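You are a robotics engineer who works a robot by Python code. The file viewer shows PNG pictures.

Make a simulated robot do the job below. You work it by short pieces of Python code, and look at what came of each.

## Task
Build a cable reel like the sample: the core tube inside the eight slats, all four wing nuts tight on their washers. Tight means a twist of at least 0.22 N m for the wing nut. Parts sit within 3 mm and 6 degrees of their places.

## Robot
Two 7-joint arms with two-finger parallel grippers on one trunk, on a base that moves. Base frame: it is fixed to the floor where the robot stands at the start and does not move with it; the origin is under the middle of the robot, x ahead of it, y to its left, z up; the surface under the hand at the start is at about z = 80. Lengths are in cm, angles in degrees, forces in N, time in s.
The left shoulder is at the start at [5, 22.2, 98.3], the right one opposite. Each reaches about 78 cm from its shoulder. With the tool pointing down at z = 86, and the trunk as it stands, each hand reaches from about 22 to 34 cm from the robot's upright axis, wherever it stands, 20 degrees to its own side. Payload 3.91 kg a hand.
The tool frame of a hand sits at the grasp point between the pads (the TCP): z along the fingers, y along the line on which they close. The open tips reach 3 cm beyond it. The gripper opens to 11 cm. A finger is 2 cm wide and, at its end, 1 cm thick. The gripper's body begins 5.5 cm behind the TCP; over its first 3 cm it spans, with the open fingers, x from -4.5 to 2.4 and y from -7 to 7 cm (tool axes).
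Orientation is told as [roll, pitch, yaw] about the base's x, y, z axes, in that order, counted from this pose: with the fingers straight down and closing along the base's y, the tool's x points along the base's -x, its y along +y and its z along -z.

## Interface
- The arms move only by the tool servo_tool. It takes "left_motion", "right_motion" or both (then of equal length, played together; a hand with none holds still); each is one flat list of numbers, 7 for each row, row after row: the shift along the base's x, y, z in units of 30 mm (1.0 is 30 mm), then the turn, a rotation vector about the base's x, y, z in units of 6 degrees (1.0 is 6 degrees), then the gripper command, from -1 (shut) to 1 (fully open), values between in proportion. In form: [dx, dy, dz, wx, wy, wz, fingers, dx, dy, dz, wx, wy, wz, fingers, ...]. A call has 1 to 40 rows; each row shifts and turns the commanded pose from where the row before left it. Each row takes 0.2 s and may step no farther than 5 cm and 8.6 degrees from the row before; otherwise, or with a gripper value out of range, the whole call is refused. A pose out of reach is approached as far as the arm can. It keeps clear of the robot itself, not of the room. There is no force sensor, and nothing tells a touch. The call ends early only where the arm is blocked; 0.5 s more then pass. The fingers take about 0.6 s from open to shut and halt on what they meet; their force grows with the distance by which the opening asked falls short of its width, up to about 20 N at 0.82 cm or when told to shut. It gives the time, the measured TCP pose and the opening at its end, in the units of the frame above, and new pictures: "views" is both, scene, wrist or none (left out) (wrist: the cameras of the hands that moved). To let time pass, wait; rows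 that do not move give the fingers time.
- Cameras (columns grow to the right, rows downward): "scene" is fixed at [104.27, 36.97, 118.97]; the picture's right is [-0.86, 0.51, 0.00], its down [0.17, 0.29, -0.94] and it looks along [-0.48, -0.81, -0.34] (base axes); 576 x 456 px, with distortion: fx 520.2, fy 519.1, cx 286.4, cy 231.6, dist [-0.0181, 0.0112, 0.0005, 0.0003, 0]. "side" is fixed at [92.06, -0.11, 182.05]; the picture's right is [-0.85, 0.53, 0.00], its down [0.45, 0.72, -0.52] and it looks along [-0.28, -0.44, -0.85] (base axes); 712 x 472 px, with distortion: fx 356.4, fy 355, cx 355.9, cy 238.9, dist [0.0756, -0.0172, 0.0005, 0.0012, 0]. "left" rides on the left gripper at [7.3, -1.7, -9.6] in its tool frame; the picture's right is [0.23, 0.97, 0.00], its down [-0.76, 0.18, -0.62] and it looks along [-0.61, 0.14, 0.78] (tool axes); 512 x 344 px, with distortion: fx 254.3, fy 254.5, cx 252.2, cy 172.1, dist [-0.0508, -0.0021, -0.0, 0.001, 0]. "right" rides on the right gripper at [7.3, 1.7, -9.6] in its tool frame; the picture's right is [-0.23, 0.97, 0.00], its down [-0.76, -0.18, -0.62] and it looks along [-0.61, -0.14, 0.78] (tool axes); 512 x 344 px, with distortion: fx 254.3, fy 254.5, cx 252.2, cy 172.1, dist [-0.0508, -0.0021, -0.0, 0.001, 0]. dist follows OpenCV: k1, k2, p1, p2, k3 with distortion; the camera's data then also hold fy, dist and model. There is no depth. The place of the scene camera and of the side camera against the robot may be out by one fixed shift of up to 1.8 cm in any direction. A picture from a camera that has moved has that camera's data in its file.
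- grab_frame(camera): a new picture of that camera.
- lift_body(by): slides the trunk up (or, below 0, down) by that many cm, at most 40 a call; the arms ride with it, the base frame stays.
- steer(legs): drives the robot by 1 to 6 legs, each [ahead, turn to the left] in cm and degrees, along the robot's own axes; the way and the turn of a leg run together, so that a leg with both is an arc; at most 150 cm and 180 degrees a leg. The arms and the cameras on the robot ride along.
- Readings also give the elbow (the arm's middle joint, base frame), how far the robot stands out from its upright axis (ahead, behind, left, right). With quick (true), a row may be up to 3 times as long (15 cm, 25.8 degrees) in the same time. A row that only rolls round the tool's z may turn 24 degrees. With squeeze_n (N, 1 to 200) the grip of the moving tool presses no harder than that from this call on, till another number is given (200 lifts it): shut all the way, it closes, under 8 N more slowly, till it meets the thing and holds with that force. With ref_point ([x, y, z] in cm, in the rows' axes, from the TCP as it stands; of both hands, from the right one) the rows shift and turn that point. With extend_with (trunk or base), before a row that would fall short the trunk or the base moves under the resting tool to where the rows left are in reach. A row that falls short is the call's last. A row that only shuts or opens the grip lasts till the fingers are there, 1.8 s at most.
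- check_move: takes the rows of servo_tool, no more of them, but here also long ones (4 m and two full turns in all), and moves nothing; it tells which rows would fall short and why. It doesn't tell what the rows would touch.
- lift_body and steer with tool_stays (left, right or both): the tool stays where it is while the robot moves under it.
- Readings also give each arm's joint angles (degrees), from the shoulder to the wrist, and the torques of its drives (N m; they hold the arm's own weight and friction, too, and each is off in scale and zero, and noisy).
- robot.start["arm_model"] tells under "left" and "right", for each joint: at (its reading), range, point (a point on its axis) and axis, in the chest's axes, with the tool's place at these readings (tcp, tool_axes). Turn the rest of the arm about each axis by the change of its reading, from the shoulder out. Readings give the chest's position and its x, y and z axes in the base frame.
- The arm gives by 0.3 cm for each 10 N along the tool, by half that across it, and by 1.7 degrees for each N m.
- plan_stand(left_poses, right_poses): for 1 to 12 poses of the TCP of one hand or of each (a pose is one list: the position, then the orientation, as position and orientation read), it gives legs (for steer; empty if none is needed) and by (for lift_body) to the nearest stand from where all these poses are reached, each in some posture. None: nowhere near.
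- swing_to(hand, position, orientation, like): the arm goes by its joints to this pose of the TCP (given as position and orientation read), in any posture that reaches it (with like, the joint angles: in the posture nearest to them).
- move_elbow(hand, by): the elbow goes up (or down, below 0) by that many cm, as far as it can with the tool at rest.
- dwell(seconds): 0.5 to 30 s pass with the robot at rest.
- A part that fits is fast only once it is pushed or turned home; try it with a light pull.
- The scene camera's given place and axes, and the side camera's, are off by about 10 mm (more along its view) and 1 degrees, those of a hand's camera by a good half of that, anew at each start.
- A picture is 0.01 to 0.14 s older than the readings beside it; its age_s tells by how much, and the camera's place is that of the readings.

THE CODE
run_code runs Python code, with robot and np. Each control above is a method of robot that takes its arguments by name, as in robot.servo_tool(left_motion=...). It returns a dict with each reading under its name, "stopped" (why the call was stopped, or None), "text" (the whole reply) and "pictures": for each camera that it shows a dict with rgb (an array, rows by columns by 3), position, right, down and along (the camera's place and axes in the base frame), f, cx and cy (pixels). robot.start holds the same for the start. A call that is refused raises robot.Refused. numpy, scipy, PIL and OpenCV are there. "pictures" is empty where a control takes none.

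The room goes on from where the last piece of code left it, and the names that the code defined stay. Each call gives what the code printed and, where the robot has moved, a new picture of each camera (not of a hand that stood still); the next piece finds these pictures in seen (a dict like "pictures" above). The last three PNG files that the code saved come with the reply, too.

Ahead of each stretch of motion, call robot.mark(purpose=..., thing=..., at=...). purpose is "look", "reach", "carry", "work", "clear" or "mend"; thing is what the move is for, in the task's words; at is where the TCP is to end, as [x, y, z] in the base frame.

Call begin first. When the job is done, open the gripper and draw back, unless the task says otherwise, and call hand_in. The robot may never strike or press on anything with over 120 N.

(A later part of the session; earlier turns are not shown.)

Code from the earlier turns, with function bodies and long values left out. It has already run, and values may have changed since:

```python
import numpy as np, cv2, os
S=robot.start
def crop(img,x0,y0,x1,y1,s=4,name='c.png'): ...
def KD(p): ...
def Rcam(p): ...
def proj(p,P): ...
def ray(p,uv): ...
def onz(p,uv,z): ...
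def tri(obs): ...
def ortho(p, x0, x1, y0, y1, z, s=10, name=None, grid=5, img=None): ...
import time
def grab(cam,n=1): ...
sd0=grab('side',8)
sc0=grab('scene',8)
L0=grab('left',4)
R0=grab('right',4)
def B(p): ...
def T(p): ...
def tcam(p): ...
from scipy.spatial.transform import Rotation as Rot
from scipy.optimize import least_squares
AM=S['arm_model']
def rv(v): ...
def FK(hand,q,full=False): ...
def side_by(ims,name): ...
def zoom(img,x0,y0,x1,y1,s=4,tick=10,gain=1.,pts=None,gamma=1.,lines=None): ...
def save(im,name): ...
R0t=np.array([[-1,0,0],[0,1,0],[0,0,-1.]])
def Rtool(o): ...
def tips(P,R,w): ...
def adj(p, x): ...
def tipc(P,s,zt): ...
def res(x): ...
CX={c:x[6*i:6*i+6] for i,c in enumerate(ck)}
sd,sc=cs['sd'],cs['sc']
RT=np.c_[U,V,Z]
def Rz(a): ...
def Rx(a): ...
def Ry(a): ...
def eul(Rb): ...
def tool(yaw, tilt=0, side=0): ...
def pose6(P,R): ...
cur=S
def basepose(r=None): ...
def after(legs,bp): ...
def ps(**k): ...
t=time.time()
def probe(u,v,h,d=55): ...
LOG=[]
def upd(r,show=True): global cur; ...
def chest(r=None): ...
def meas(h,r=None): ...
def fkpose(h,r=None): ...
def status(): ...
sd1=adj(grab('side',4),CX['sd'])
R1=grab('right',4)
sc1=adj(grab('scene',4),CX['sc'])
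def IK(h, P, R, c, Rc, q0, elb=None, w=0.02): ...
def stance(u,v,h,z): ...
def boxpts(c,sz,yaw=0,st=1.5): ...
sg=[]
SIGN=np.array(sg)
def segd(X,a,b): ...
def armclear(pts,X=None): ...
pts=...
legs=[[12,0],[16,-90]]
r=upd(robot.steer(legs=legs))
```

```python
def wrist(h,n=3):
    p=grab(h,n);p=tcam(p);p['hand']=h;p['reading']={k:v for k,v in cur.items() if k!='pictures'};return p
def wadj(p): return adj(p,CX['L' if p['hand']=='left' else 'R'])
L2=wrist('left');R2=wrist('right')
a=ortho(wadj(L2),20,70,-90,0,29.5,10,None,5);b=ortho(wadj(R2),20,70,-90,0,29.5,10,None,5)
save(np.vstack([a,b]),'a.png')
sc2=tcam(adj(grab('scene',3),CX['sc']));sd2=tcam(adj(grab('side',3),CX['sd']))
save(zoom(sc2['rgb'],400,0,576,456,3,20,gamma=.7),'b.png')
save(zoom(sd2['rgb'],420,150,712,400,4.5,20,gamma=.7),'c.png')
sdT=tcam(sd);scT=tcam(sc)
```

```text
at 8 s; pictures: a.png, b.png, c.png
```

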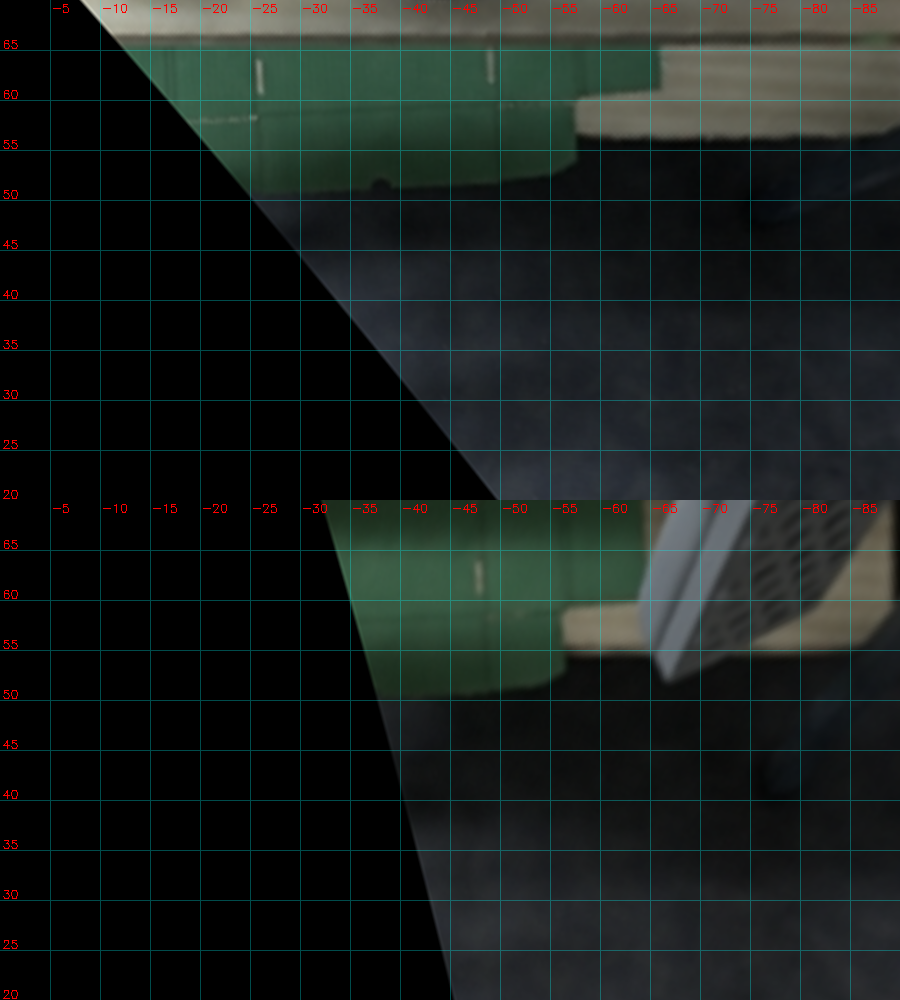

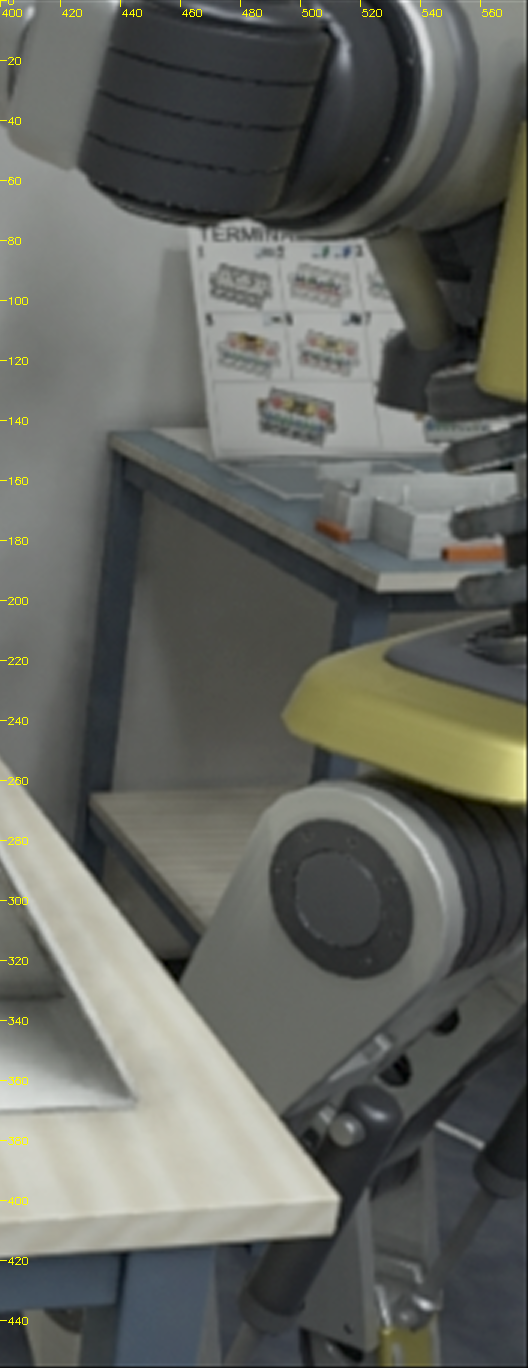

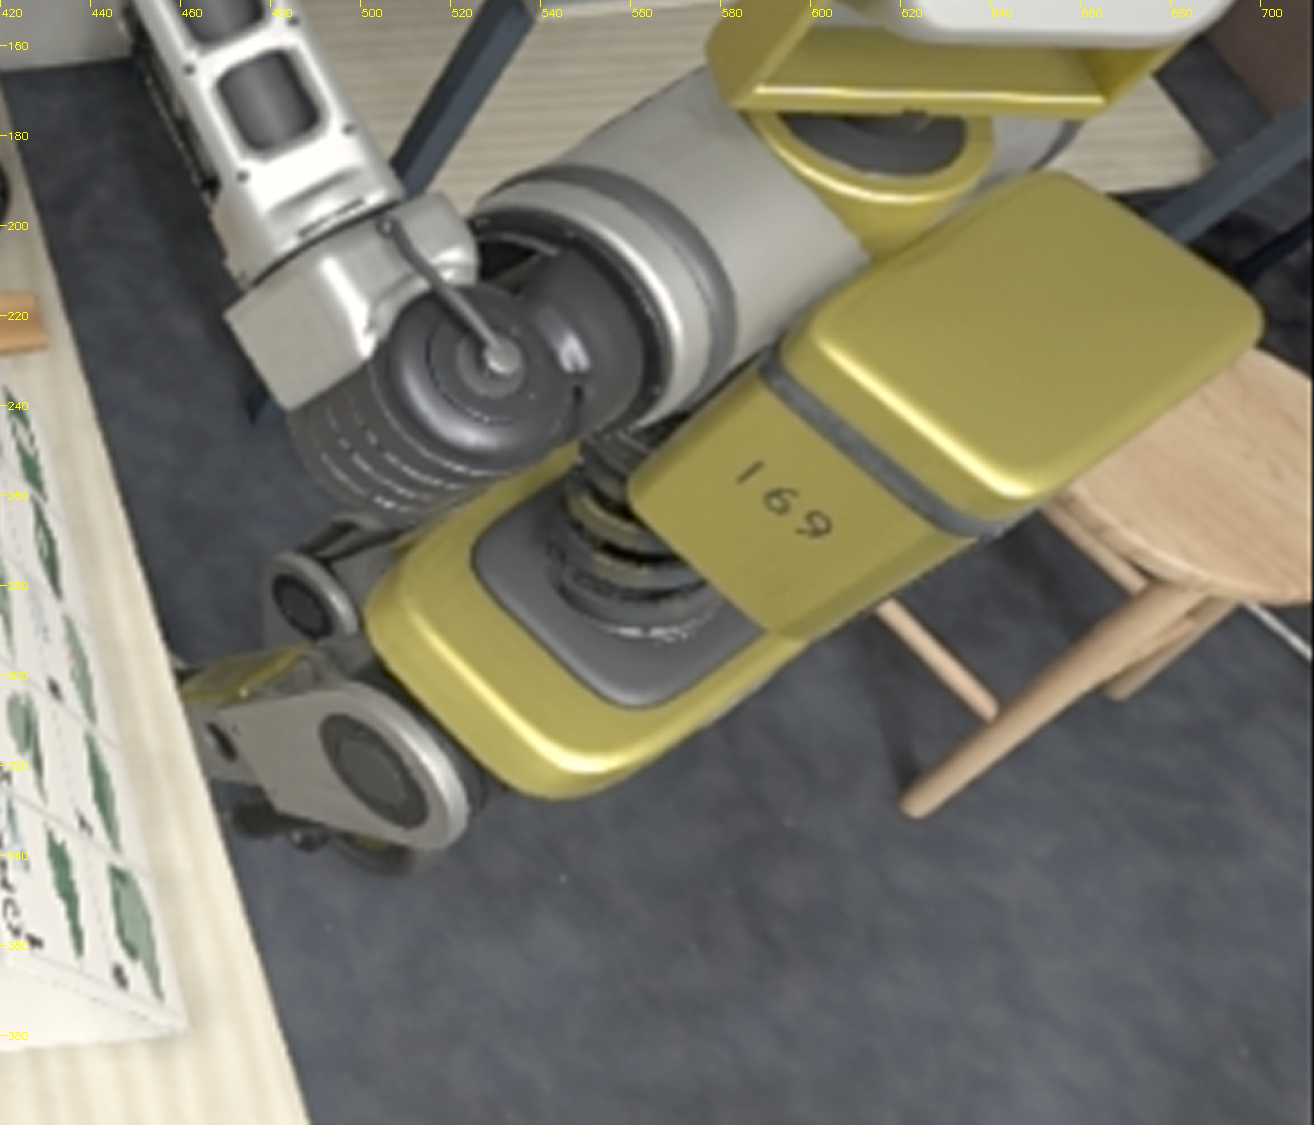

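```python
c,Rc=chest()
for nm,a,b in [('hip',(512,298),(502.5,321)),('cover',(494,238),(501,287))]:
    X,e=tri([(sc2,a),(sd2,b)]);print(nm,(Rc.T@(X-c)+[0,0,c[2]]).round(1),e)
CH=[]   # chest samples at this stand
def chest_add(r):
    c,Rc=chest(r);CH.append((c,Rot.from_matrix(Rc).as_euler('xyz')))
    for h in('left','right'):
        P,R=meas(h,r);p,rr=FK(h,r[h+'_joint angles']);CH.append((P-Rc@p,Rot.from_matrix(Rc).as_euler('xyz')))
def chest_est(r=None):
    r=r or cur
    c=np.mean([a for a,b in CH],0);yaw=np.mean([b[2] for a,b in CH])
    c=c.copy();c[2]=75.85-r['trunk travel left (down, up)'][0]
    return c,Rz(np.degrees(yaw))
def pose(h,r=None):
    r=r or cur;c,Rc=chest_est(r);P,R=FK(h,r[h+'_joint angles'])
    u,s,vt=np.linalg.svd(R);return c+Rc@P,Rc@u@vt
chest_add(cur)
def gv(w): return float(np.clip(w/5.5-1,-1,1))
GR={'left':11.,'right':11.}
def plan(P0,R0,g0,wps,v=3.5,w=7.,blend=2.,n=None):
    # wps: (P,R,g[,speed factor]); returns arrays of poses at row ends
    ks=[(np.array(P0,float),R0,g0)];ts=[0.]
    for wp in wps:
        P,R,g=wp[:3];f=wp[3] if len(wp)>3 else 1.
        P=ks[-1][0] if P is None else np.array(P,float);R=ks[-1][1] if R is None else R;g=ks[-1][2] if g is None else g
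        d=max(np.linalg.norm(P-ks[-1][0])/v,np.degrees(np.linalg.norm(Rot.from_matrix(R@ks[-1][1].T).as_rotvec()))/w,abs(g-ks[-1][2])/4.,1e-3)/f
        ks.append((P,R,g));ts.append(ts[-1]+d)
    ts=np.array(ts);N=int(np.ceil(ts[-1]+blend-1e-6));N=max(N,1,n or 0)
    ts=ts*(N-min(blend,N*.5))/ts[-1];bl=min(blend,N*.5)
    from scipy.spatial.transform import Slerp
    sl=Slerp(ts,Rot.from_matrix([k[1] for k in ks]));PP=np.array([k[0] for k in ks]);G=np.array([k[2] for k in ks])
    out=[]
    for i in range(1,N+1):
        tt=np.clip(np.linspace(i-bl,i,11),0,ts[-1])
        out.append((np.array([np.interp(tt,ts,PP[:,j]).mean() for j in range(3)]),sl(tt).mean().as_matrix(),float(np.interp(tt,ts,G).mean())))
    return out
def rows_of(P0,R0,path):
    rows=[]
    for P,R,g in path:
        rows+=list(B(P-P0)/3)+list(B(np.degrees(Rot.from_matrix(R@R0.T).as_rotvec()))/6)+[gv(g)];P0,R0=P,R
    return [round(float(a),5) for a in rows]
CMD={}
def start_of(h): return CMD[h] if h in CMD else pose(h)
def build(left=None,right=None,**k):
    jobs={h:w for h,w in(('left',left),('right',right)) if w is not None}
    n=max([len(plan(*start_of(h),GR[h],w,**k)) for h,w in jobs.items()])
    k=dict(k);k['n']=n
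    return {h:plan(*start_of(h),GR[h],w,**k) for h,w in jobs.items()}
def check(left=None,right=None,**k):
    ps_=build(left,right,**k);n=len(next(iter(ps_.values())));st=int(np.ceil(n/40))
    r=robot.check_move(**{h+'_motion':rows_of(*start_of(h),p[::-1][::st][::-1]) for h,p in ps_.items()})
    print(n,'rows:',r['text']);return r
def run(ps_,squeeze=None,show=True,**kw):
    n=len(next(iter(ps_.values())))
    for i in range(0,n,40):
        a={h+'_motion':rows_of(*start_of(h),p[i:i+40]) for h,p in ps_.items()}
        if squeeze is not None: a['squeeze_n']=squeeze
        r=robot.servo_tool(views='none',**a,**kw);upd(r,False);chest_add(r);bad=bool(r['stopped'])
        for h,p in ps_.items():
            P,R,g=p[i:i+40][-1];GR[h]=g;CMD[h]=(P,R)
            Pm,Rm=pose(h);e=Pm-P;er=np.degrees(Rot.from_matrix(Rm@R.T).as_rotvec())
            if show: print(' ',h[0],'at',Pm.round(2),'err',e.round(2),er.round(1),'w',r[h+'_width'],'q',r[h+'_joint angles'],'el',T(r[h+'_elbow']).round(1))
            if np.linalg.norm(e)>1.5: bad=True
        if bad:
            print('SHORT',r['text'][:700])
            for h in ps_: CMD.pop(h,None)
            raise RuntimeError('move fell short')
    if show: print('  t',r['clock'],'rows',n,'chest z',r['chest position'][2])
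    return r
def move(left=None,right=None,squeeze=None,show=True,**k): return run(build(left,right,**k),squeeze,show)
def mark(purpose,thing,at): robot.mark(purpose=purpose,thing=thing,at=[round(float(a),1) for a in B(at)])
def armpts(h,r=None):
    r=r or cur;c,Rc=chest_est(r);return FK(h,r[h+'_joint angles'],True)[2]@Rc.T+c
print(pose('left'),armpts('left')[1])
wp=[([58,-38,118],tool(-40),10),([80,-27,114],tool(-5),9),([92,-8,110],tool(40,5),8),([97,2,106],tool(70,12),7.5)]
check(left=wp)
wp2=[([58,-38,118],tool(-70),10),([80,-27,114],tool(-80),9),([92,-8,110],tool(-95,-5),8),([97,2,106],tool(-102,-12),7.5)]
check(left=wp2);
```

```text
hip [-4.5 17.1 82.2] [array([-0.1,  0. ]), array([0.1, 0. ])]
cover [ 2.4 13.9 88.9] [array([-0.3,  0. ]), array([0.2, 0. ])]
(array([ 34.65572472, -38.65222475, 120.51676742]), array([[-4.40933660e-01,  8.97539614e-01, -3.84902477e-04],
       [ 8.97539313e-01,  4.40933828e-01,  7.35568806e-04],
       [ 8.29918664e-04, -2.11280588e-05, -9.99999655e-01]])) [ 46.4293575    5.64995464 119.25      ]
27 rows: every row is in reach
26 rows: every row is in reach
at 8 s; pictures: scene, side
```

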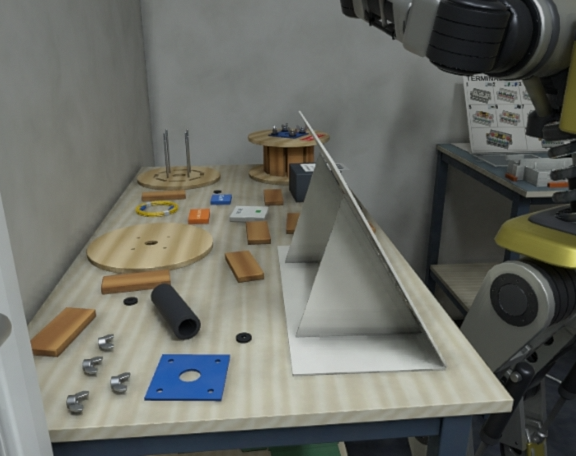

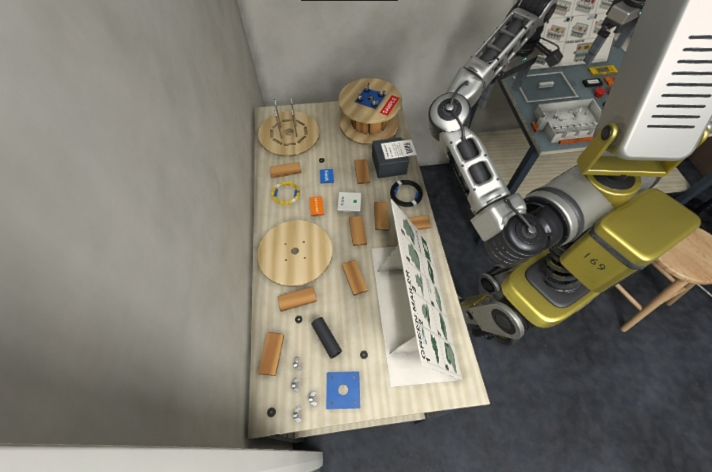

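```python
mark('reach','slat at the back left',[101.9,9.6,83.5])
move(left=[([54,-41,118],tool(-42),10),([72,-34,115],tool(-18),9)])
print(armclear(armpts('left')))
L3=wrist('left')
```

```text
l at [ 71.92 -34.03 115.02] err [-0.08 -0.03  0.02] [-0.1  0.1  0.1] w 9.03 q [110.5, 42.2, -95.1, 73.1, 102.2, -102.6, 77.6] el [ 72.5  -6.  127.5]
  t 11.5 rows 14 chest z 119.4
12.7
at 12 s; pictures: scene, left, side
```

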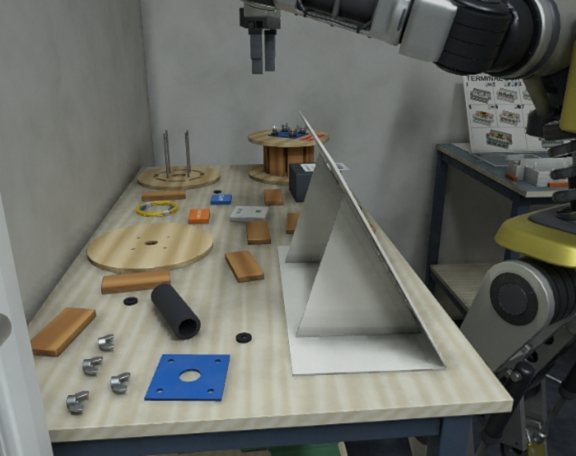

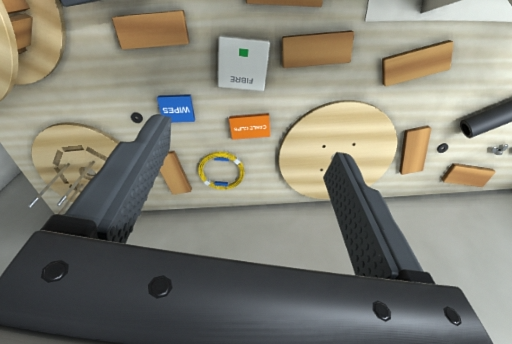

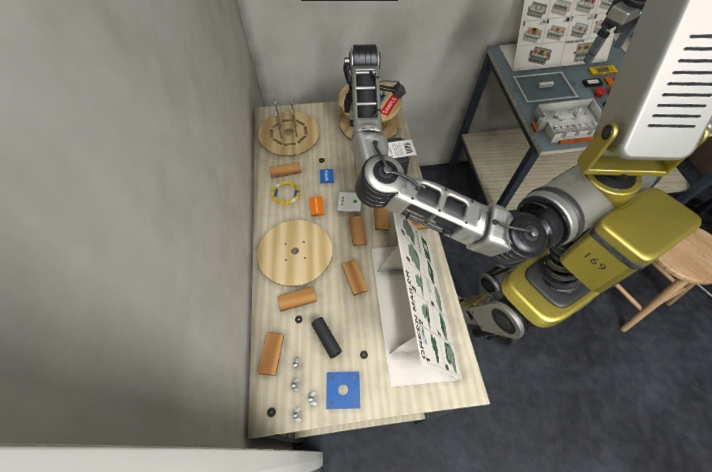

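```python
move(left=[([88,-19,110],tool(15,3),8.5),([96,-3,104],tool(55,10),7.5),([99,4,99],tool(76,14),7)])
print(armclear(armpts('left')))
L4=wrist('left')
save(zoom(L4['rgb'],0,0,512,280,2.8,20),'a.png')
```

```text
l at [99.01  4.02 98.78] err [ 0.01  0.02 -0.22] [-0.   0.1  0.1] w 7.04 q [97.1, 88.2, -101.8, 63.4, 79.7, -91.9, 115.3] el [ 74.6  16.2 119.3]
  t 15.5 rows 18 chest z 119.49
7.2
at 16 s; pictures: scene, left, side, a.png
```

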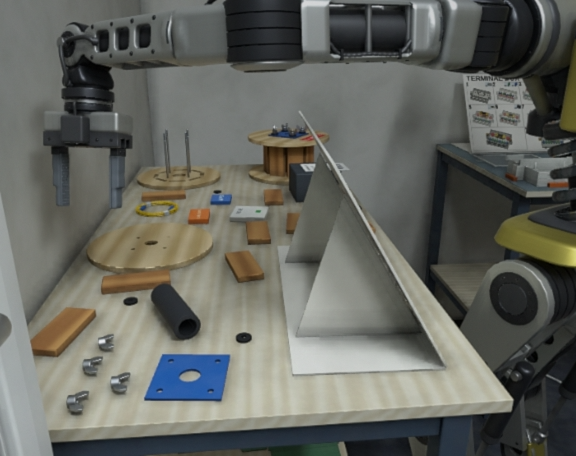

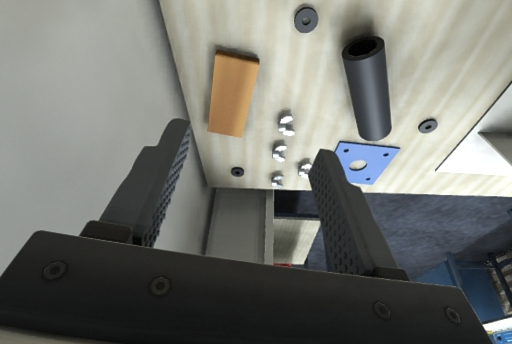

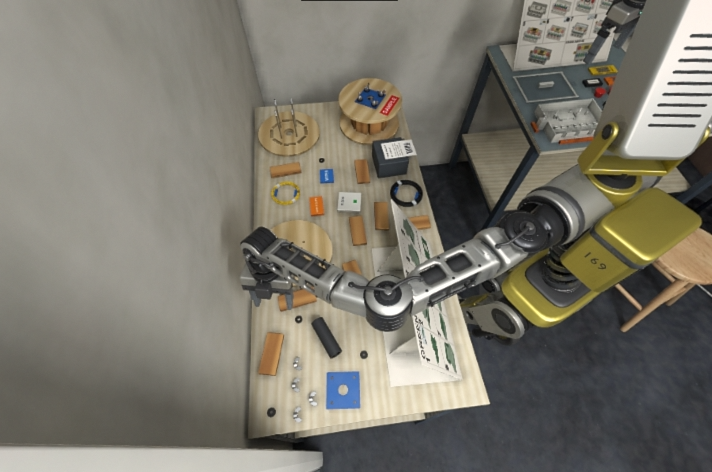

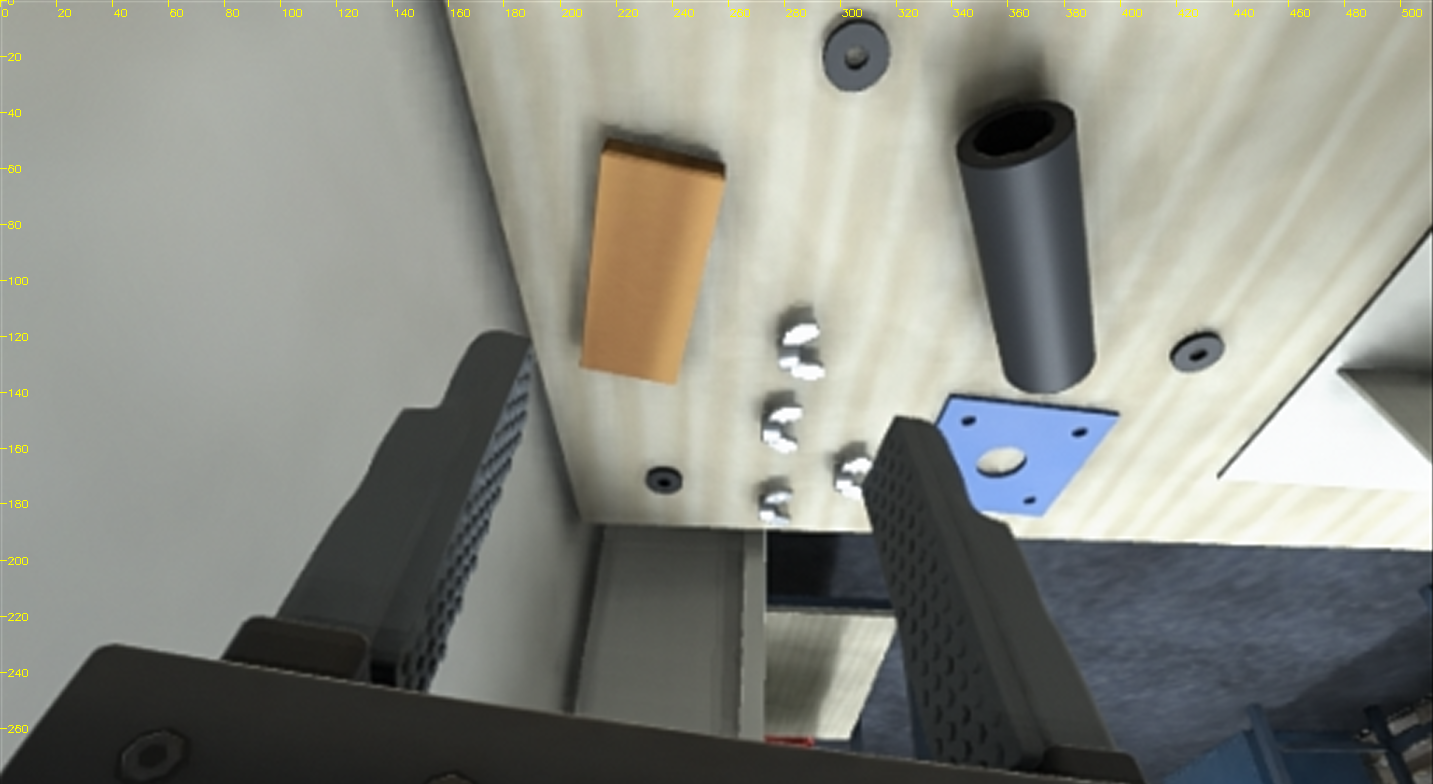

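```python
save(zoom(L3['rgb'],120,20,512,200,3.8,20),'a.png')
save(zoom(L2['rgb'],300,10,512,230,5,20),'b.png')
for uv in [(153.5,160),(147.5,30)]:
    d=ray(scT,uv)[0];o=scT['position'];print((o+d*(-119.4-o[1])/d[1]).round(1))
for uv in [(263,100),(236,0)]:
    d=ray(sdT,uv)[0];o=sdT['position'];print((o+d*(-119.4-o[1])/d[1]).round(1))
```

```text
[ 109.9 -119.4   75.8]
[ 108.  -119.4  121.8]
[ 109.8 -119.4   60.5]
[ 109.8 -119.4  105.7]
at 16 s; pictures: a.png, b.png
```

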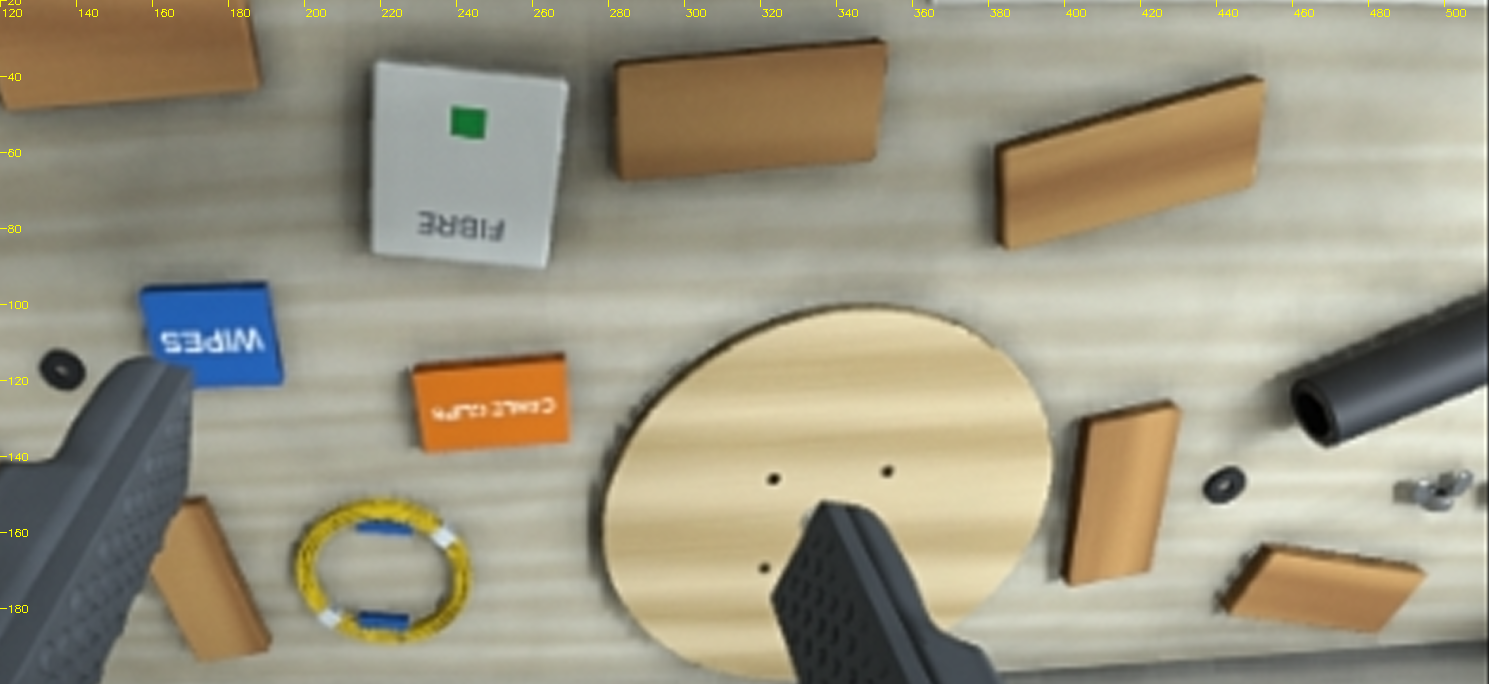

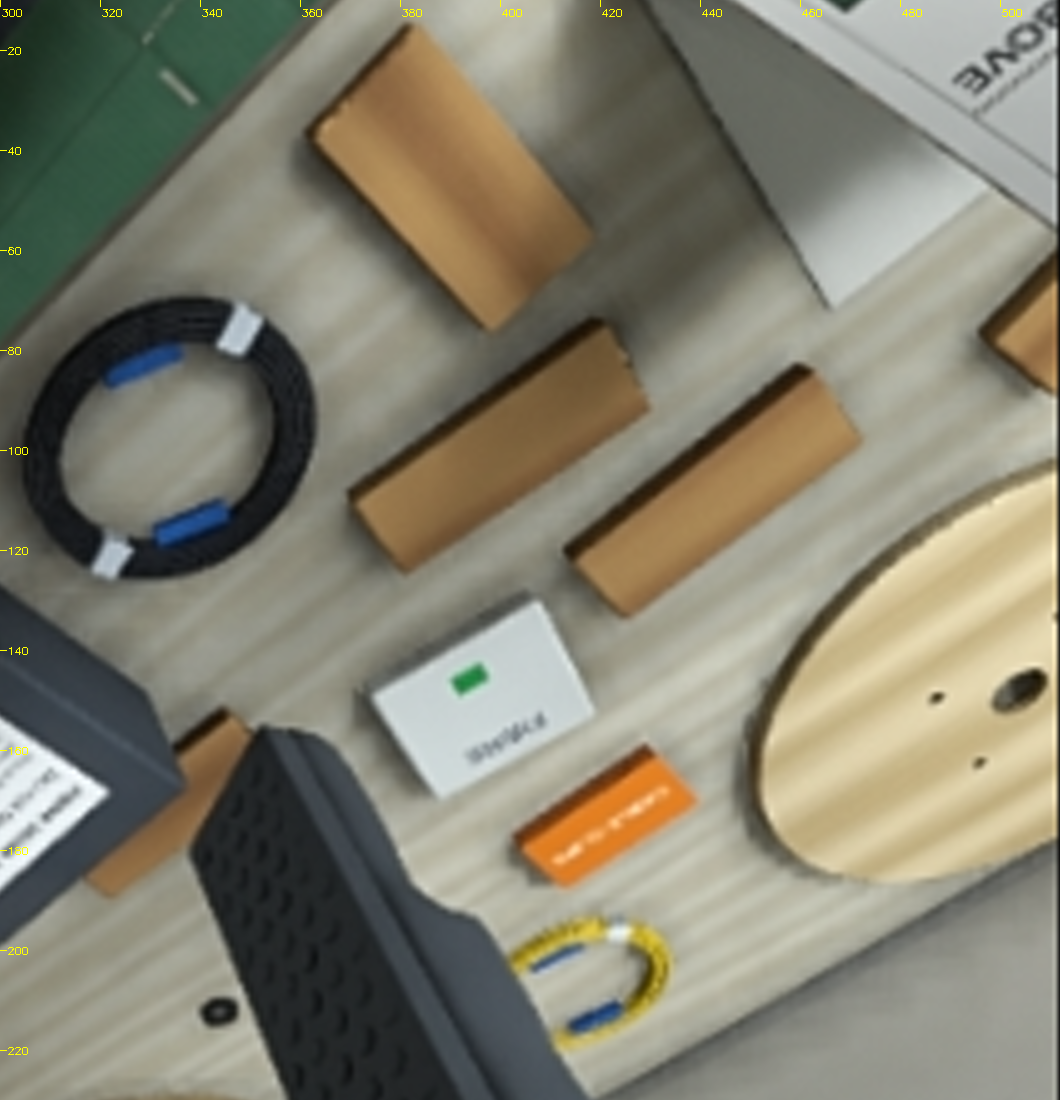

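```python
from scipy.sparse import lil_matrix
NOM={}
for h,p0 in(('left',L0),('right',R0)):
    Rt=Rtool(S[h+'_orientation']) if h=='left' else R0t
    q=dict(p0);q['position']=np.array([7.3,-1.7 if h=='left' else 1.7,-9.6])
    s=1 if h=='left' else -1
    al=np.array([-.606,.142*s,.7827]);ri=np.array([.228*s,.9737,0]);al/=np.linalg.norm(al);ri-=al*(ri@al);ri/=np.linalg.norm(ri)
    q['along'],q['right'],q['down']=al,ri,np.cross(al,ri);q.pop('rgb');NOM[h]=q
NOM['sd']=tcam(sd0);NOM['sc']=tcam(sc0)
CAL={'left':CX['L'].copy(),'right':CX['R'].copy(),'sd':CX['sd'].copy(),'sc':CX['sc'].copy()}
def toolcam(h,x=None): return adj(NOM[h],CAL[h] if x is None else x)
def place(tc,P,R,rgb=None):
    q=dict(tc);q['position']=P+R@tc['position']
    for k in('right','down','along'): q[k]=R@tc[k]
    if rgb is not None: q['rgb']=rgb
    return q
VW={};STAND=1
def cam(n):
    v=VW[n];tc=toolcam(v['cam'])
    if v['cam'] in('sd','sc'): tc['rgb']=v['rgb'];return tc
    dx=v.get('dx',np.zeros(6));return place(tc,v['P']+dx[:3],rv(np.radians(dx[3:]))@v['R'],v['rgb'])
NV=[0]
def look(h,n=3,name=None):
    c_={'side':'sd','scene':'sc'}.get(h,h);p=grab(h,n);NV[0]+=1;name=name or '%s%d'%(c_[0].upper() if c_ in('left','right') else c_,NV[0]+10)
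    v=dict(cam=c_,rgb=p['rgb'],stand=STAND)
    if c_ in('left','right'): v['P'],v['R']=pose(h);v['w']=cur[h+'_width']
    VW[name]=v;return name
for n,p in(('L2',L2),('L3',L3),('L4',L4)):
    P,R=pose('left',p['reading']);VW[n]=dict(cam='left',rgb=p['rgb'],P=P,R=R,stand=1)
for n,p,r in(('R0',R0,S),('R1',R1,LOG[0]),('L0',L0,S)):
    h='left' if n[0]=='L' else 'right';P,R=FK(h,r[h+'_joint angles']);P=P+[0,0,75.85-r['trunk travel left (down, up)'][0]]
    VW[n]=dict(cam=h,rgb=p['rgb'],P=T(P),R=RT.T@R,stand=0)
VW['sd']=dict(cam='sd',rgb=sd0['rgb']);VW['sc']=dict(cam='sc',rgb=sc0['rgb'])
OB={n:{{'R':'R0','L':'L0'}.get(c,c):uv for c,uv in o.items()} for n,o in pts.items() if n not in('b2','S1a','S1b','S3a','S3b','c1','c2')}
def ob(v,**k):
    for n,uv in k.items(): OB.setdefault(n,{})[v]=uv
ob('L4',W3=(305.8,19.5),W2=(427.6,125.4),W4=(237.2,171.4),p1=(345.8,150.1),p2=(385.5,154.3),p4=(367.6,178.6),sgBL=(434.7,170.4),S8a=(214.8,54),S8b=(258.8,64),S8c=(240.8,137),S8d=(207.2,130.7))
ob('L3',W1=(136.4,117.2),W3=(442.2,147.5),grn=(243.3,52.1),f2=(323.6,146),f4=(353.6,143.9),f1=(321.2,169.5),S8a=(441.8,181),S8b=(453,164),S8c=(495.3,170.3),S8d=(482.6,186.4),S3a=(281.7,37.3),S3b=(353.3,31.5),S3c=(350,62),S3d=(283,67.5),wb1=(218.8,36.2),wb2=(269.5,41),wb3=(263.8,90.7),wb4=(217.6,86.5))
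ob('L2',W1=(343.8,212.3),grn=(393.9,145.6),f2=(487.4,149.6),f1=(496,162.6),sgBR=(466.5,71.8),S3a=(413.6,122.4),S3b=(463,85.5),S3c=(472.4,97.8),S3d=(425,133.6),wb1=(373.6,148.7),wb2=(407.6,129.6),wb3=(419,152.3),wb4=(387.8,169.8))
f_=lambda X,Y:(260-X/5-.2,240-Y/5-.2)
ob('R1',W1=f_(872,462),grn=f_(441,553),f2=f_(182,214),f4=f_(76,198),f1=f_(195,141),f3=f_(94,128),S3a=f_(299,560),S3b=f_(62,523),S3c=f_(80,443),S3d=f_(306,481),wb1=f_(523,622),wb2=f_(345,560),wb3=f_(380,429))
ob('sd',W4=(271,411.7))
ZREL={'tFL':0,'tBR':0,'W1':.17,'W2':.17,'W3':.17,'W4':.17,'p1':.2,'p2':.2,'p3':.2,'p4':.2}
PADS=[('right',(1,-5.5),(149,131)),('right',(-1,-5.5),(163.5,158)),('right',(1,5.5),(362,83)),('right',(-1,5.5),(362,118.5)),
('left',(1,-5.5),(151.5,113)),('left',(-1,-5.5),(151.5,143)),('left',(1,5.5),(353,155)),('left',(-1,5.5),(338,181)),
('left',(1,4.52),(336.5,151.5)),('left',(-1,4.52),(323,177)),('left',(1,3.52),(320.5,148.5)),('left',(-1,3.52),(308.5,174)),('left',(1,-3.52),(189.5,121)),('left',(1,-4.52),(170.5,117))]
PAR=dict(zt=2.85,z0=80.05,hw=1.)
EXTRA=[]   # functions of point dict -> residual list
def BA(verbose=True,thr=1.2):
    names=[n for n in OB if len(OB[n])>1];vs=sorted({v for n in names for v in OB[n] if 'P' in VW[v]});sts=sorted({VW[v]['stand'] for v in vs})
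    X0=np.array([tri([(cam(v),uv) for v,uv in OB[n].items()])[0] for n in names]);ck=['left','right','sd','sc']
    i1=27;i2=i1+4*len(sts);i3=i2+6*len(vs)
    byv={}
    for j,n in enumerate(names):
        for v,uv in OB[n].items(): byv.setdefault(v,[]).append((j,uv))
    byv={v:(np.array([a for a,b in l]),np.array([b for a,b in l],float)) for v,l in byv.items()}
    def poses(x):
        o={}
        for k,v in enumerate(vs):
            s=x[i1+4*sts.index(VW[v]['stand']):][:4];d=x[i2+6*k:][:6];P=VW[v]['P'];c0=np.array([25,-15,0.])
            Rs=Rz(s[3]);o[v]=(c0+Rs@(P-c0)+s[:3]+d[:3],rv(np.radians(d[3:]))@Rs@VW[v]['R'])
        return o
    def res(x):
        tc={c:adj(NOM[c],x[6*i:6*i+6]) for i,c in enumerate(ck)};zt,z0,hw=x[24:27];X=x[i3:].reshape(-1,3);r=[]
        for i,c in enumerate(ck): r.append(x[6*i:6*i+6]/(np.array([1,1,1.5,.8,.8,.8]) if i>1 else np.array([.5,.5,.8,.5,.5,.5])))
        r.append([(zt-3)/.3,(z0-80)/.3,(hw-1)/.1]);r.append((x[i1:i2].reshape(-1,4)/[.07,.07,.03,.07]).ravel());r.append((x[i2:i3].reshape(-1,6)/[.05,.05,.05,.08,.08,.08]).ravel())
        ps_=poses(x)
        for v,(j,uv) in byv.items():
            c=VW[v]['cam'];p=place(tc[c],*ps_[v]) if v in ps_ else tc[c];r.append(((proj(p,X[j])-uv)/.4).ravel())
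        r.append([(X[j,2]-z0-ZREL[n])/.08 for j,n in enumerate(names) if n in ZREL])
        for h,(a,b),uv in PADS: r.append((proj(tc[h],[a*hw,b,zt])[0]-uv)/1.5)
        D=dict(zip(names,X))
        for f in EXTRA: r.append(f(D,z0))
        return np.concatenate(r)
    x0=np.r_[np.concatenate([CAL[c] for c in ck]),PAR['zt'],PAR['z0'],PAR['hw'],np.zeros(i3-i1),X0.ravel()]
    s=least_squares(res,x0,loss='soft_l1',max_nfev=25);x=s.x
    sig=np.sqrt(np.diag(np.linalg.pinv(s.jac.T@s.jac)))
    for i,c in enumerate(ck): CAL[c]=x[6*i:6*i+6]
    PAR.update(zt=x[24],z0=x[25],hw=x[26]);ps_=poses(x)
    for v in vs: VW[v]['dx']=np.r_[ps_[v][0]-VW[v]['P'],np.degrees(Rot.from_matrix(ps_[v][1]@VW[v]['R'].T).as_rotvec())]
    XP.update(zip(names,x[i3:].reshape(-1,3)))
    if verbose:
        print('cost',round(s.cost,1),{k:round(v,2) for k,v in PAR.items()},sig[24:27].round(2))
        for i,c in enumerate(ck): print(c,CAL[c].round(2),'+-',sig[6*i:6*i+6].round(2))
        print('stands',x[i1:i2].reshape(-1,4).round(2).tolist())
        for n in names:
            for v,uv in OB[n].items():
                e=proj(cam(v),XP[n])[0]-uv
                if np.abs(e).max()>thr: print('  resid',n,v,e.round(1))
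XP={}
t=time.time();BA();print(time.time()-t)
for n in XP: print(n,XP[n].round(2),end='; ')
print([ (proj(toolcam(h),[a*PAR['hw'],b,PAR['zt']])[0]-uv).round(1).tolist() for h,(a,b),uv in PADS])
```

```text
Traceback (most recent call last):
  File "code24", line 35, in <module>
    OB={n:{{'R':'R0','L':'L0'}.get(c,c):uv for c,uv in o.items()} for n,o in pts.items() if n not in('b2','S1a','S1b','S3a','S3b','c1','c2')}
                                                                             ^^^^^^^^^
AttributeError: 'numpy.ndarray' object has no attribute 'items'. Did you mean: 'item'?
at 16 s; pictures: none, as the robot has not moved
```

```python
OB={
'tFL':dict(sd=(489.5,403.6),sc=(513.3,398.7),L0=(331,198.5)),
'tBR':dict(sd=(254.3,106.6),sc=(141,166.5)),
'sgT':dict(sd=(390.6,198.3),sc=(299.3,110.5)),
'sgBL':dict(sd=(390.2,386.4),sc=(292.3,374)),
'sgBR':dict(sd=(371.6,248),sc=(277.2,245.3),R0=(258,193)),
'sgFL':dict(sd=(461.8,379),sc=(445.3,366)),
'p1':dict(sd=(331.6,377.3),sc=(170.6,360.3)),'p2':dict(sd=(353.9,376.8),sc=(217.5,360.4)),
'p3':dict(sd=(331.3,402.2),sc=(159.3,390)),'p4':dict(sd=(354.3,401.6),sc=(210.2,390.3)),
'W2':dict(sd=(363.5,354.2),sc=(243.4,337)),'W3':dict(sd=(298.2,319),sc=(130.3,300.3)),
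'W1':dict(sd=(321.2,159.8),sc=(217.2,191.2),R0=(29,209.5)),
'f1':dict(sd=(285.1,243.5),sc=(138.2,237.3)),'f2':dict(sd=(303.2,241.4),sc=(168.4,236.6)),
'f3':dict(sd=(285.5,259.5),sc=(132.8,248.4)),'f4':dict(sd=(304.5,257.4),sc=(164.6,247.4)),
'grn':dict(sd=(354.5,200.9),sc=(257.8,210.8)),
'r1':dict(sd=(274.2,99),sc=(166,129.3)),'r2':dict(sd=(291,98),sc=(186.8,129.3))}
def ob(v,**k):
    for n,uv in k.items(): OB.setdefault(n,{})[v]=uv
ob('L4',W3=(305.8,19.5),W2=(427.6,125.4),W4=(237.2,171.4),p1=(345.8,150.1),p2=(385.5,154.3),p4=(367.6,178.6),sgBL=(434.7,170.4),S8a=(214.8,54),S8b=(258.8,64),S8c=(240.8,137),S8d=(207.2,130.7))
ob('L3',W1=(136.4,117.2),W3=(442.2,147.5),grn=(243.3,52.1),f2=(323.6,146),f4=(353.6,143.9),f1=(321.2,169.5),S8a=(442.8,181),S8b=(453,164),S8c=(495.3,170.3),S8d=(482.6,186.4),S3a=(281.7,37.3),S3b=(353.3,31.5),S3c=(350,62),S3d=(283,67.5),wb1=(218.8,36.2),wb2=(269.5,41),wb3=(263.8,90.7),wb4=(217.6,86.5))
ob('L2',W1=(343.8,212.3),grn=(393.9,145.6),f2=(487.4,149.6),f1=(496,162.6),sgBR=(466.5,71.8),S3a=(413.6,122.4),S3b=(463,85.5),S3c=(472.4,97.8),S3d=(425,133.6),wb1=(373.6,148.7),wb2=(407.6,129.6),wb3=(419,152.3),wb4=(387.8,169.8))
f_=lambda X,Y:(260-X/5-.2,240-Y/5-.2)
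ob('R1',W1=f_(872,462),grn=f_(441,553),f2=f_(182,214),f4=f_(76,198),f1=f_(195,141),f3=f_(94,128),S3a=f_(299,560),S3b=f_(62,523),S3c=f_(80,443),S3d=f_(306,481),wb1=f_(523,622),wb2=f_(345,560),wb3=f_(380,429))
ob('sd',W4=(271,411.7))
ZREL={'tFL':0,'tBR':0,'W1':.17,'W2':.17,'W3':.17,'W4':.17,'p1':.2,'p2':.2,'p3':.2,'p4':.2}
PADS=[('right',(1,-5.5),(149,131)),('right',(-1,-5.5),(163.5,158)),('right',(1,5.5),(362,83)),('right',(-1,5.5),(362,118.5)),
('left',(1,-5.5),(151.5,113)),('left',(-1,-5.5),(151.5,143)),('left',(1,5.5),(353,155)),('left',(-1,5.5),(338,181)),
('left',(1,4.52),(336.5,151.5)),('left',(-1,4.52),(323,177)),('left',(1,3.52),(320.5,148.5)),('left',(-1,3.52),(308.5,174)),('left',(1,-3.52),(189.5,121)),('left',(1,-4.52),(170.5,117))]
PAR=dict(zt=2.85,z0=80.05,hw=1.)
EXTRA=[]
def BA(verbose=True,thr=1.2):
    names=[n for n in OB if len(OB[n])>1];vs=sorted({v for n in names for v in OB[n] if 'P' in VW[v]});sts=sorted({VW[v]['stand'] for v in vs})
    X0=np.array([tri([(cam(v),uv) for v,uv in OB[n].items()])[0] for n in names]);ck=['left','right','sd','sc']
    i1=27;i2=i1+4*len(sts);i3=i2+6*len(vs)
    byv={}
    for j,n in enumerate(names):
        for v,uv in OB[n].items(): byv.setdefault(v,[]).append((j,uv))
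    byv={v:(np.array([a for a,b in l]),np.array([b for a,b in l],float)) for v,l in byv.items()}
    def poses(x):
        o={}
        for k,v in enumerate(vs):
            s=x[i1+4*sts.index(VW[v]['stand']):][:4];d=x[i2+6*k:][:6];P=VW[v]['P'];c0=np.array([25,-15,0.])
            Rs=Rz(s[3]);o[v]=(c0+Rs@(P-c0)+s[:3]+d[:3],rv(np.radians(d[3:]))@Rs@VW[v]['R'])
        return o
    def res(x):
        tc={c:adj(NOM[c],x[6*i:6*i+6]) for i,c in enumerate(ck)};zt,z0,hw=x[24:27];X=x[i3:].reshape(-1,3);r=[]
        for i,c in enumerate(ck): r.append(x[6*i:6*i+6]/(np.array([1,1,1.5,.8,.8,.8]) if i>1 else np.array([.5,.5,.8,.5,.5,.5])))
        r.append([(zt-3)/.3,(z0-80)/.3,(hw-1)/.1]);r.append((x[i1:i2].reshape(-1,4)/[.07,.07,.03,.07]).ravel());r.append((x[i2:i3].reshape(-1,6)/[.05,.05,.05,.08,.08,.08]).ravel())
        ps_=poses(x)
        for v,(j,uv) in byv.items():
            c=VW[v]['cam'];p=place(tc[c],*ps_[v]) if v in ps_ else tc[c];r.append(((proj(p,X[j])-uv)/.4).ravel())
        r.append([(X[j,2]-z0-ZREL[n])/.08 for j,n in enumerate(names) if n in ZREL])
        for h,(a,b),uv in PADS: r.append((proj(tc[h],[a*hw,b,zt])[0]-uv)/1.5)
        D=dict(zip(names,X))
        for f in EXTRA: r.append(f(D,z0))
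        return np.concatenate(r)
    x0=np.r_[np.concatenate([CAL[c] for c in ck]),PAR['zt'],PAR['z0'],PAR['hw'],np.zeros(i3-i1),X0.ravel()]
    s=least_squares(res,x0,loss='soft_l1',max_nfev=25);x=s.x
    sig=np.sqrt(np.diag(np.linalg.pinv(s.jac.T@s.jac)))
    for i,c in enumerate(ck): CAL[c]=x[6*i:6*i+6]
    PAR.update(zt=x[24],z0=x[25],hw=x[26]);ps_=poses(x)
    for v in vs: VW[v]['dx']=np.r_[ps_[v][0]-VW[v]['P'],np.degrees(Rot.from_matrix(ps_[v][1]@VW[v]['R'].T).as_rotvec())]
    XP.update(zip(names,x[i3:].reshape(-1,3)))
    if verbose:
        print('cost',round(s.cost,1),{k:round(float(v),2) for k,v in PAR.items()},sig[24:27].round(2))
        for i,c in enumerate(ck): print(c,CAL[c].round(2),'+-',sig[6*i:6*i+6].round(2))
        print('stands',x[i1:i2].reshape(-1,4).round(2).tolist())
        for n in names:
            for v,uv in OB[n].items():
                e=proj(cam(v),XP[n])[0]-uv
                if np.abs(e).max()>thr: print('  resid',n,v,e.round(1))
XP={}
t=time.time();BA();print(time.time()-t)
for n in XP: print(n,XP[n].round(2),end='; ')
print([ (proj(toolcam(h),[a*PAR['hw'],b,PAR['zt']])[0]-uv).round(1).tolist() for h,(a,b),uv in PADS])
```

```text
cost 24.8 {'zt': 2.68, 'z0': 79.97, 'hw': 0.93} [0.25 0.24 0.03]
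left [-0.09 -0.46  0.32  0.29  0.07 -0.3 ] +- [0.04 0.17 0.2  0.19 0.12 0.12]
right [ 0.05  0.72  1.12  0.06 -0.37 -0.03] +- [0.07 0.17 0.21 0.17 0.17 0.17]
sd [ 0.33 -0.11  0.33 -0.84  0.24 -0.05] +- [0.53 0.48 0.28 0.22 0.27 0.17]
sc [ 1.41  0.73 -0.13 -0.29 -0.29 -0.05] +- [0.26 0.27 0.21 0.1  0.16 0.16]
stands [[0.01, -0.01, 0.0, -0.01], [-0.0, 0.01, 0.0, -0.0]]
  resid S8b L3 [ 1.7 -0.1]
2.3521862030029297
tFL [47.33 31.94 79.93]; tBR [109.26 -90.1   79.95]; sgT [ 66.49 -16.84 106.31]; sgBL [71.92 25.09 80.04]; sgBR [ 70.62 -16.81  80.22]; sgFL [52.86 25.52 80.26]; p1 [87.   21.06 80.21]; p2 [81.08 21.65 80.22]; p3 [87.62 26.93 80.17]; p4 [81.72 27.55 80.2 ]; W2 [77.73 16.12 80.08]; W3 [95.18  3.92 80.11]; W1 [ 83.75 -57.28  80.13]; f1 [ 98.25 -21.44  81.15]; f2 [ 92.34 -21.47  81.1 ]; f3 [ 98.24 -15.52  81.12]; f4 [ 92.29 -15.54  81.11]; grn [ 73.7  -35.75  81.26]; r1 [ 98.45 -75.74  94.01]; r2 [ 92.45 -75.76  93.91]; W4 [102.95  27.04  80.13]; S8a [103.99   7.06  80.74]; S8b [99.52  8.29 80.33]; S8c [101.92  18.85  80.52]; S8d [106.33  17.54  80.91]; S3a [ 72.11 -29.64  80.84]; S3b [ 71.9  -18.79  81.2 ]; S3c [ 76.52 -18.54  80.81]; S3d [ 76.68 -29.47  80.79]; wb1 [ 71.18 -39.35  80.81]; wb2 [ 72.44 -31.53  81.14]; wb3 [ 80.39 -32.85  80.74]; wb4 [ 78.92 -40.63  81.08]; [[-0.2, -0.5], [0.4, 0.4], [0.5, 0.3], [-0.3, -0.0], [-0.2, -0.1], [-0.1, 0.8], [-0.5, 0.3], [0.1, -0.9], [0.0, 0.3], [0.2, 0.2], [-0.7, -0.3], [-1.0, 0.1], [1.1, -0.0], [0.4, -0.1]]
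at 16 s; pictures: none, as the robot has not moved
```

```python
print(onz(cam('L4'),[(206,255),(213,200)],0).round(1),onz(cam('L4'),[(207.5,185.5),(188,120),(160,5)],79.97).round(1))
print(onz(cam('L4'),[(214.8,54),(258.8,64),(240.8,137),(207.2,130.7)],80.77).round(2))
r=upd(robot.move_elbow(hand='left',by=9));chest_add(r);print(r['text'][:200]);print(pose('left')[0],CMD['left'][0],armclear(armpts('left')))
c,Rc=chest_est()
for z in(88,83):
    el=T(cur['left_elbow']);p=armpts('left')
    q,e,pp=IK('left',np.array([102.1,9.2,z]),tool(77.3,12),c,Rc,np.array(cur['left_joint angles']),elb=el-(p[1]+p[5])/2);print(q.round(),e,pp[3].round(1),armclear(pp))
```

```text
[[164.7 292.8  -0. ]
 [138.6 166.7   0. ]] [[108.6  31.6  80. ]
 [108.9  16.5  80. ]
 [108.7   2.7  80. ]]
[[103.98   7.04  80.77]
 [ 99.49   8.07  80.77]
 [101.89  18.63  80.77]
 [106.37  17.63  80.77]]
t 16.7 base [ 24.37   0.69 -63.75] chest z 119.71 [-43.6, 4.6] out [40.9, 29.3, 73.7, 53.2]
  l [99.07  4.14 98.98] z [ 0.061  0.238 -0.969] y [-0.97   0.243 -0.002] w 7.04 q [96.8, 88.2, -102.0, 63.6, 79.8, -91.4, 115.4] el [ 74.4  15.9 119.5] fk- [-0.03 -0.21  0.02]
  r [  3.11 -48.86 122.49] z [ 0.  0. -1.] y [0.898 0.441 0.   ] w 10.99 q [0.0, 125.1, 13.6, 98.2, 126.9, -96.2, 14.6] el [-14.3 -26.3 137.2] fk- [ 0.04 -0.1   0.04]
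clock: 16.7
left_position: [91.5, -38.2, 98.98]
left_orientation: [-0.1, -14.2, 50.9]
left_width: 7.04
left_joint angles: [96.8, 88.2, -102.0, 63.6, 79.8, -91.4, 115.4]
left_joint torques: [5.5, -2.22
[99.00527502  3.98626882 98.74402501] [99.  4. 99.] 7.4
[ 32.  78. -44.  41.  80. -77. 102.] 2.4955964800505116e-12 [ 74.6  13.7 113.9] 3.2
[ 36.  71. -49.  29.  80. -72.  97.] 1.1500431985094977e-12 [ 74.5  10.9 111.1] 1.0
at 17 s; pictures: scene, side
```

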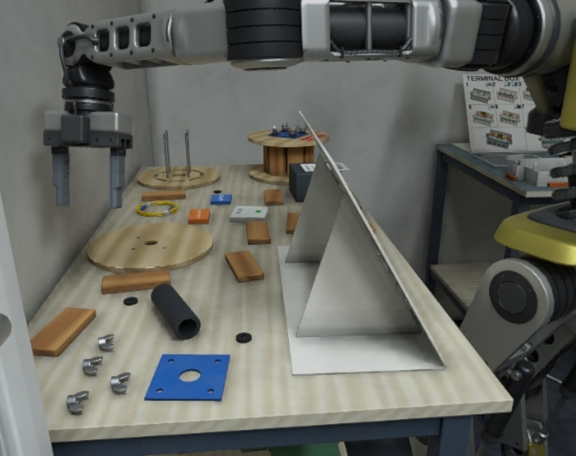

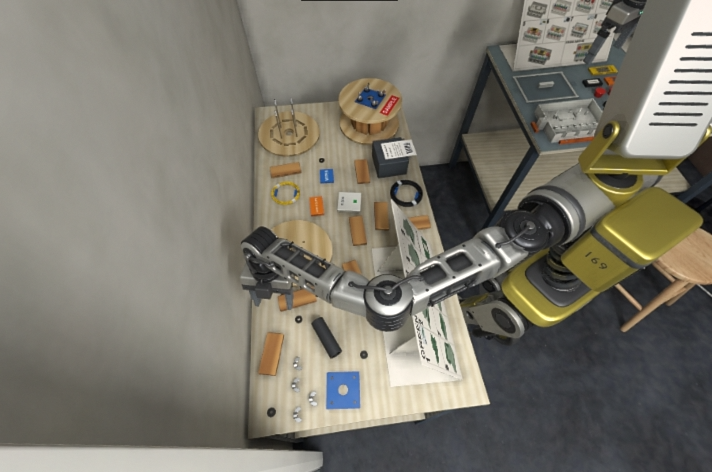

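```python
for r in LOG: print(r['chest position'][2],round(75.85-r['trunk travel left (down, up)'][0],2),[round(meas(h,r)[0][2]-FK(h,r[h+'_joint angles'])[0][2],2) for h in('left','right')],np.array(r['chest axes'])[2])
CMD.pop('left');
P,R=meas('left');CMD['left']=(np.array([99,4,99.]),tool(76,14))
move(left=[([101.2,7.5,90],tool(77.3,12),6.4)],v=2.5)
print(armclear(armpts('left')))
n=look('left');print(n)
print(onz(cam(n),[(256,100)],80.8))
cs8=np.array([[103.98,7.04,80.77],[99.49,8.07,80.77],[101.89,18.63,80.77],[106.37,17.63,80.77],[103.98,7.04,80.77]])
save(zoom(VW[n]['rgb'],100,0,450,220,4,20,pts=proj(cam(n),np.vstack([cs8,[XP[k] for k in('W2','W4','p1','p2','p3','p4')]]))),'a.png')
```

```text
119.26 119.35 [np.float64(119.25), np.float64(119.18)] [0. 0. 1.]
119.27 119.25 [np.float64(119.31), np.float64(119.17)] [ 0.e+00 -4.e-04  1.e+00]
119.4 119.25 [np.float64(119.4), np.float64(119.32)] [-1.e-04  0.e+00  1.e+00]
119.49 119.25 [np.float64(119.43), np.float64(119.42)] [1.e-04 0.e+00 1.e+00]
119.71 119.45 [np.float64(119.69), np.float64(119.67)] [0. 0. 1.]
  l at [101.3    7.59  90.15] err [0.1  0.09 0.15] [ 0.   0.1 -0.1] w 6.44 q [81.3, 82.9, -108.7, 47.7, 96.1, -72.5, 106.7] el [ 75.   13.7 118.4]
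  t 18.3 rows 6 chest z 119.7
6.7
L11
[[101.52227217   9.5093675   80.8       ]]
at 18 s; pictures: scene, left, side, a.png
```

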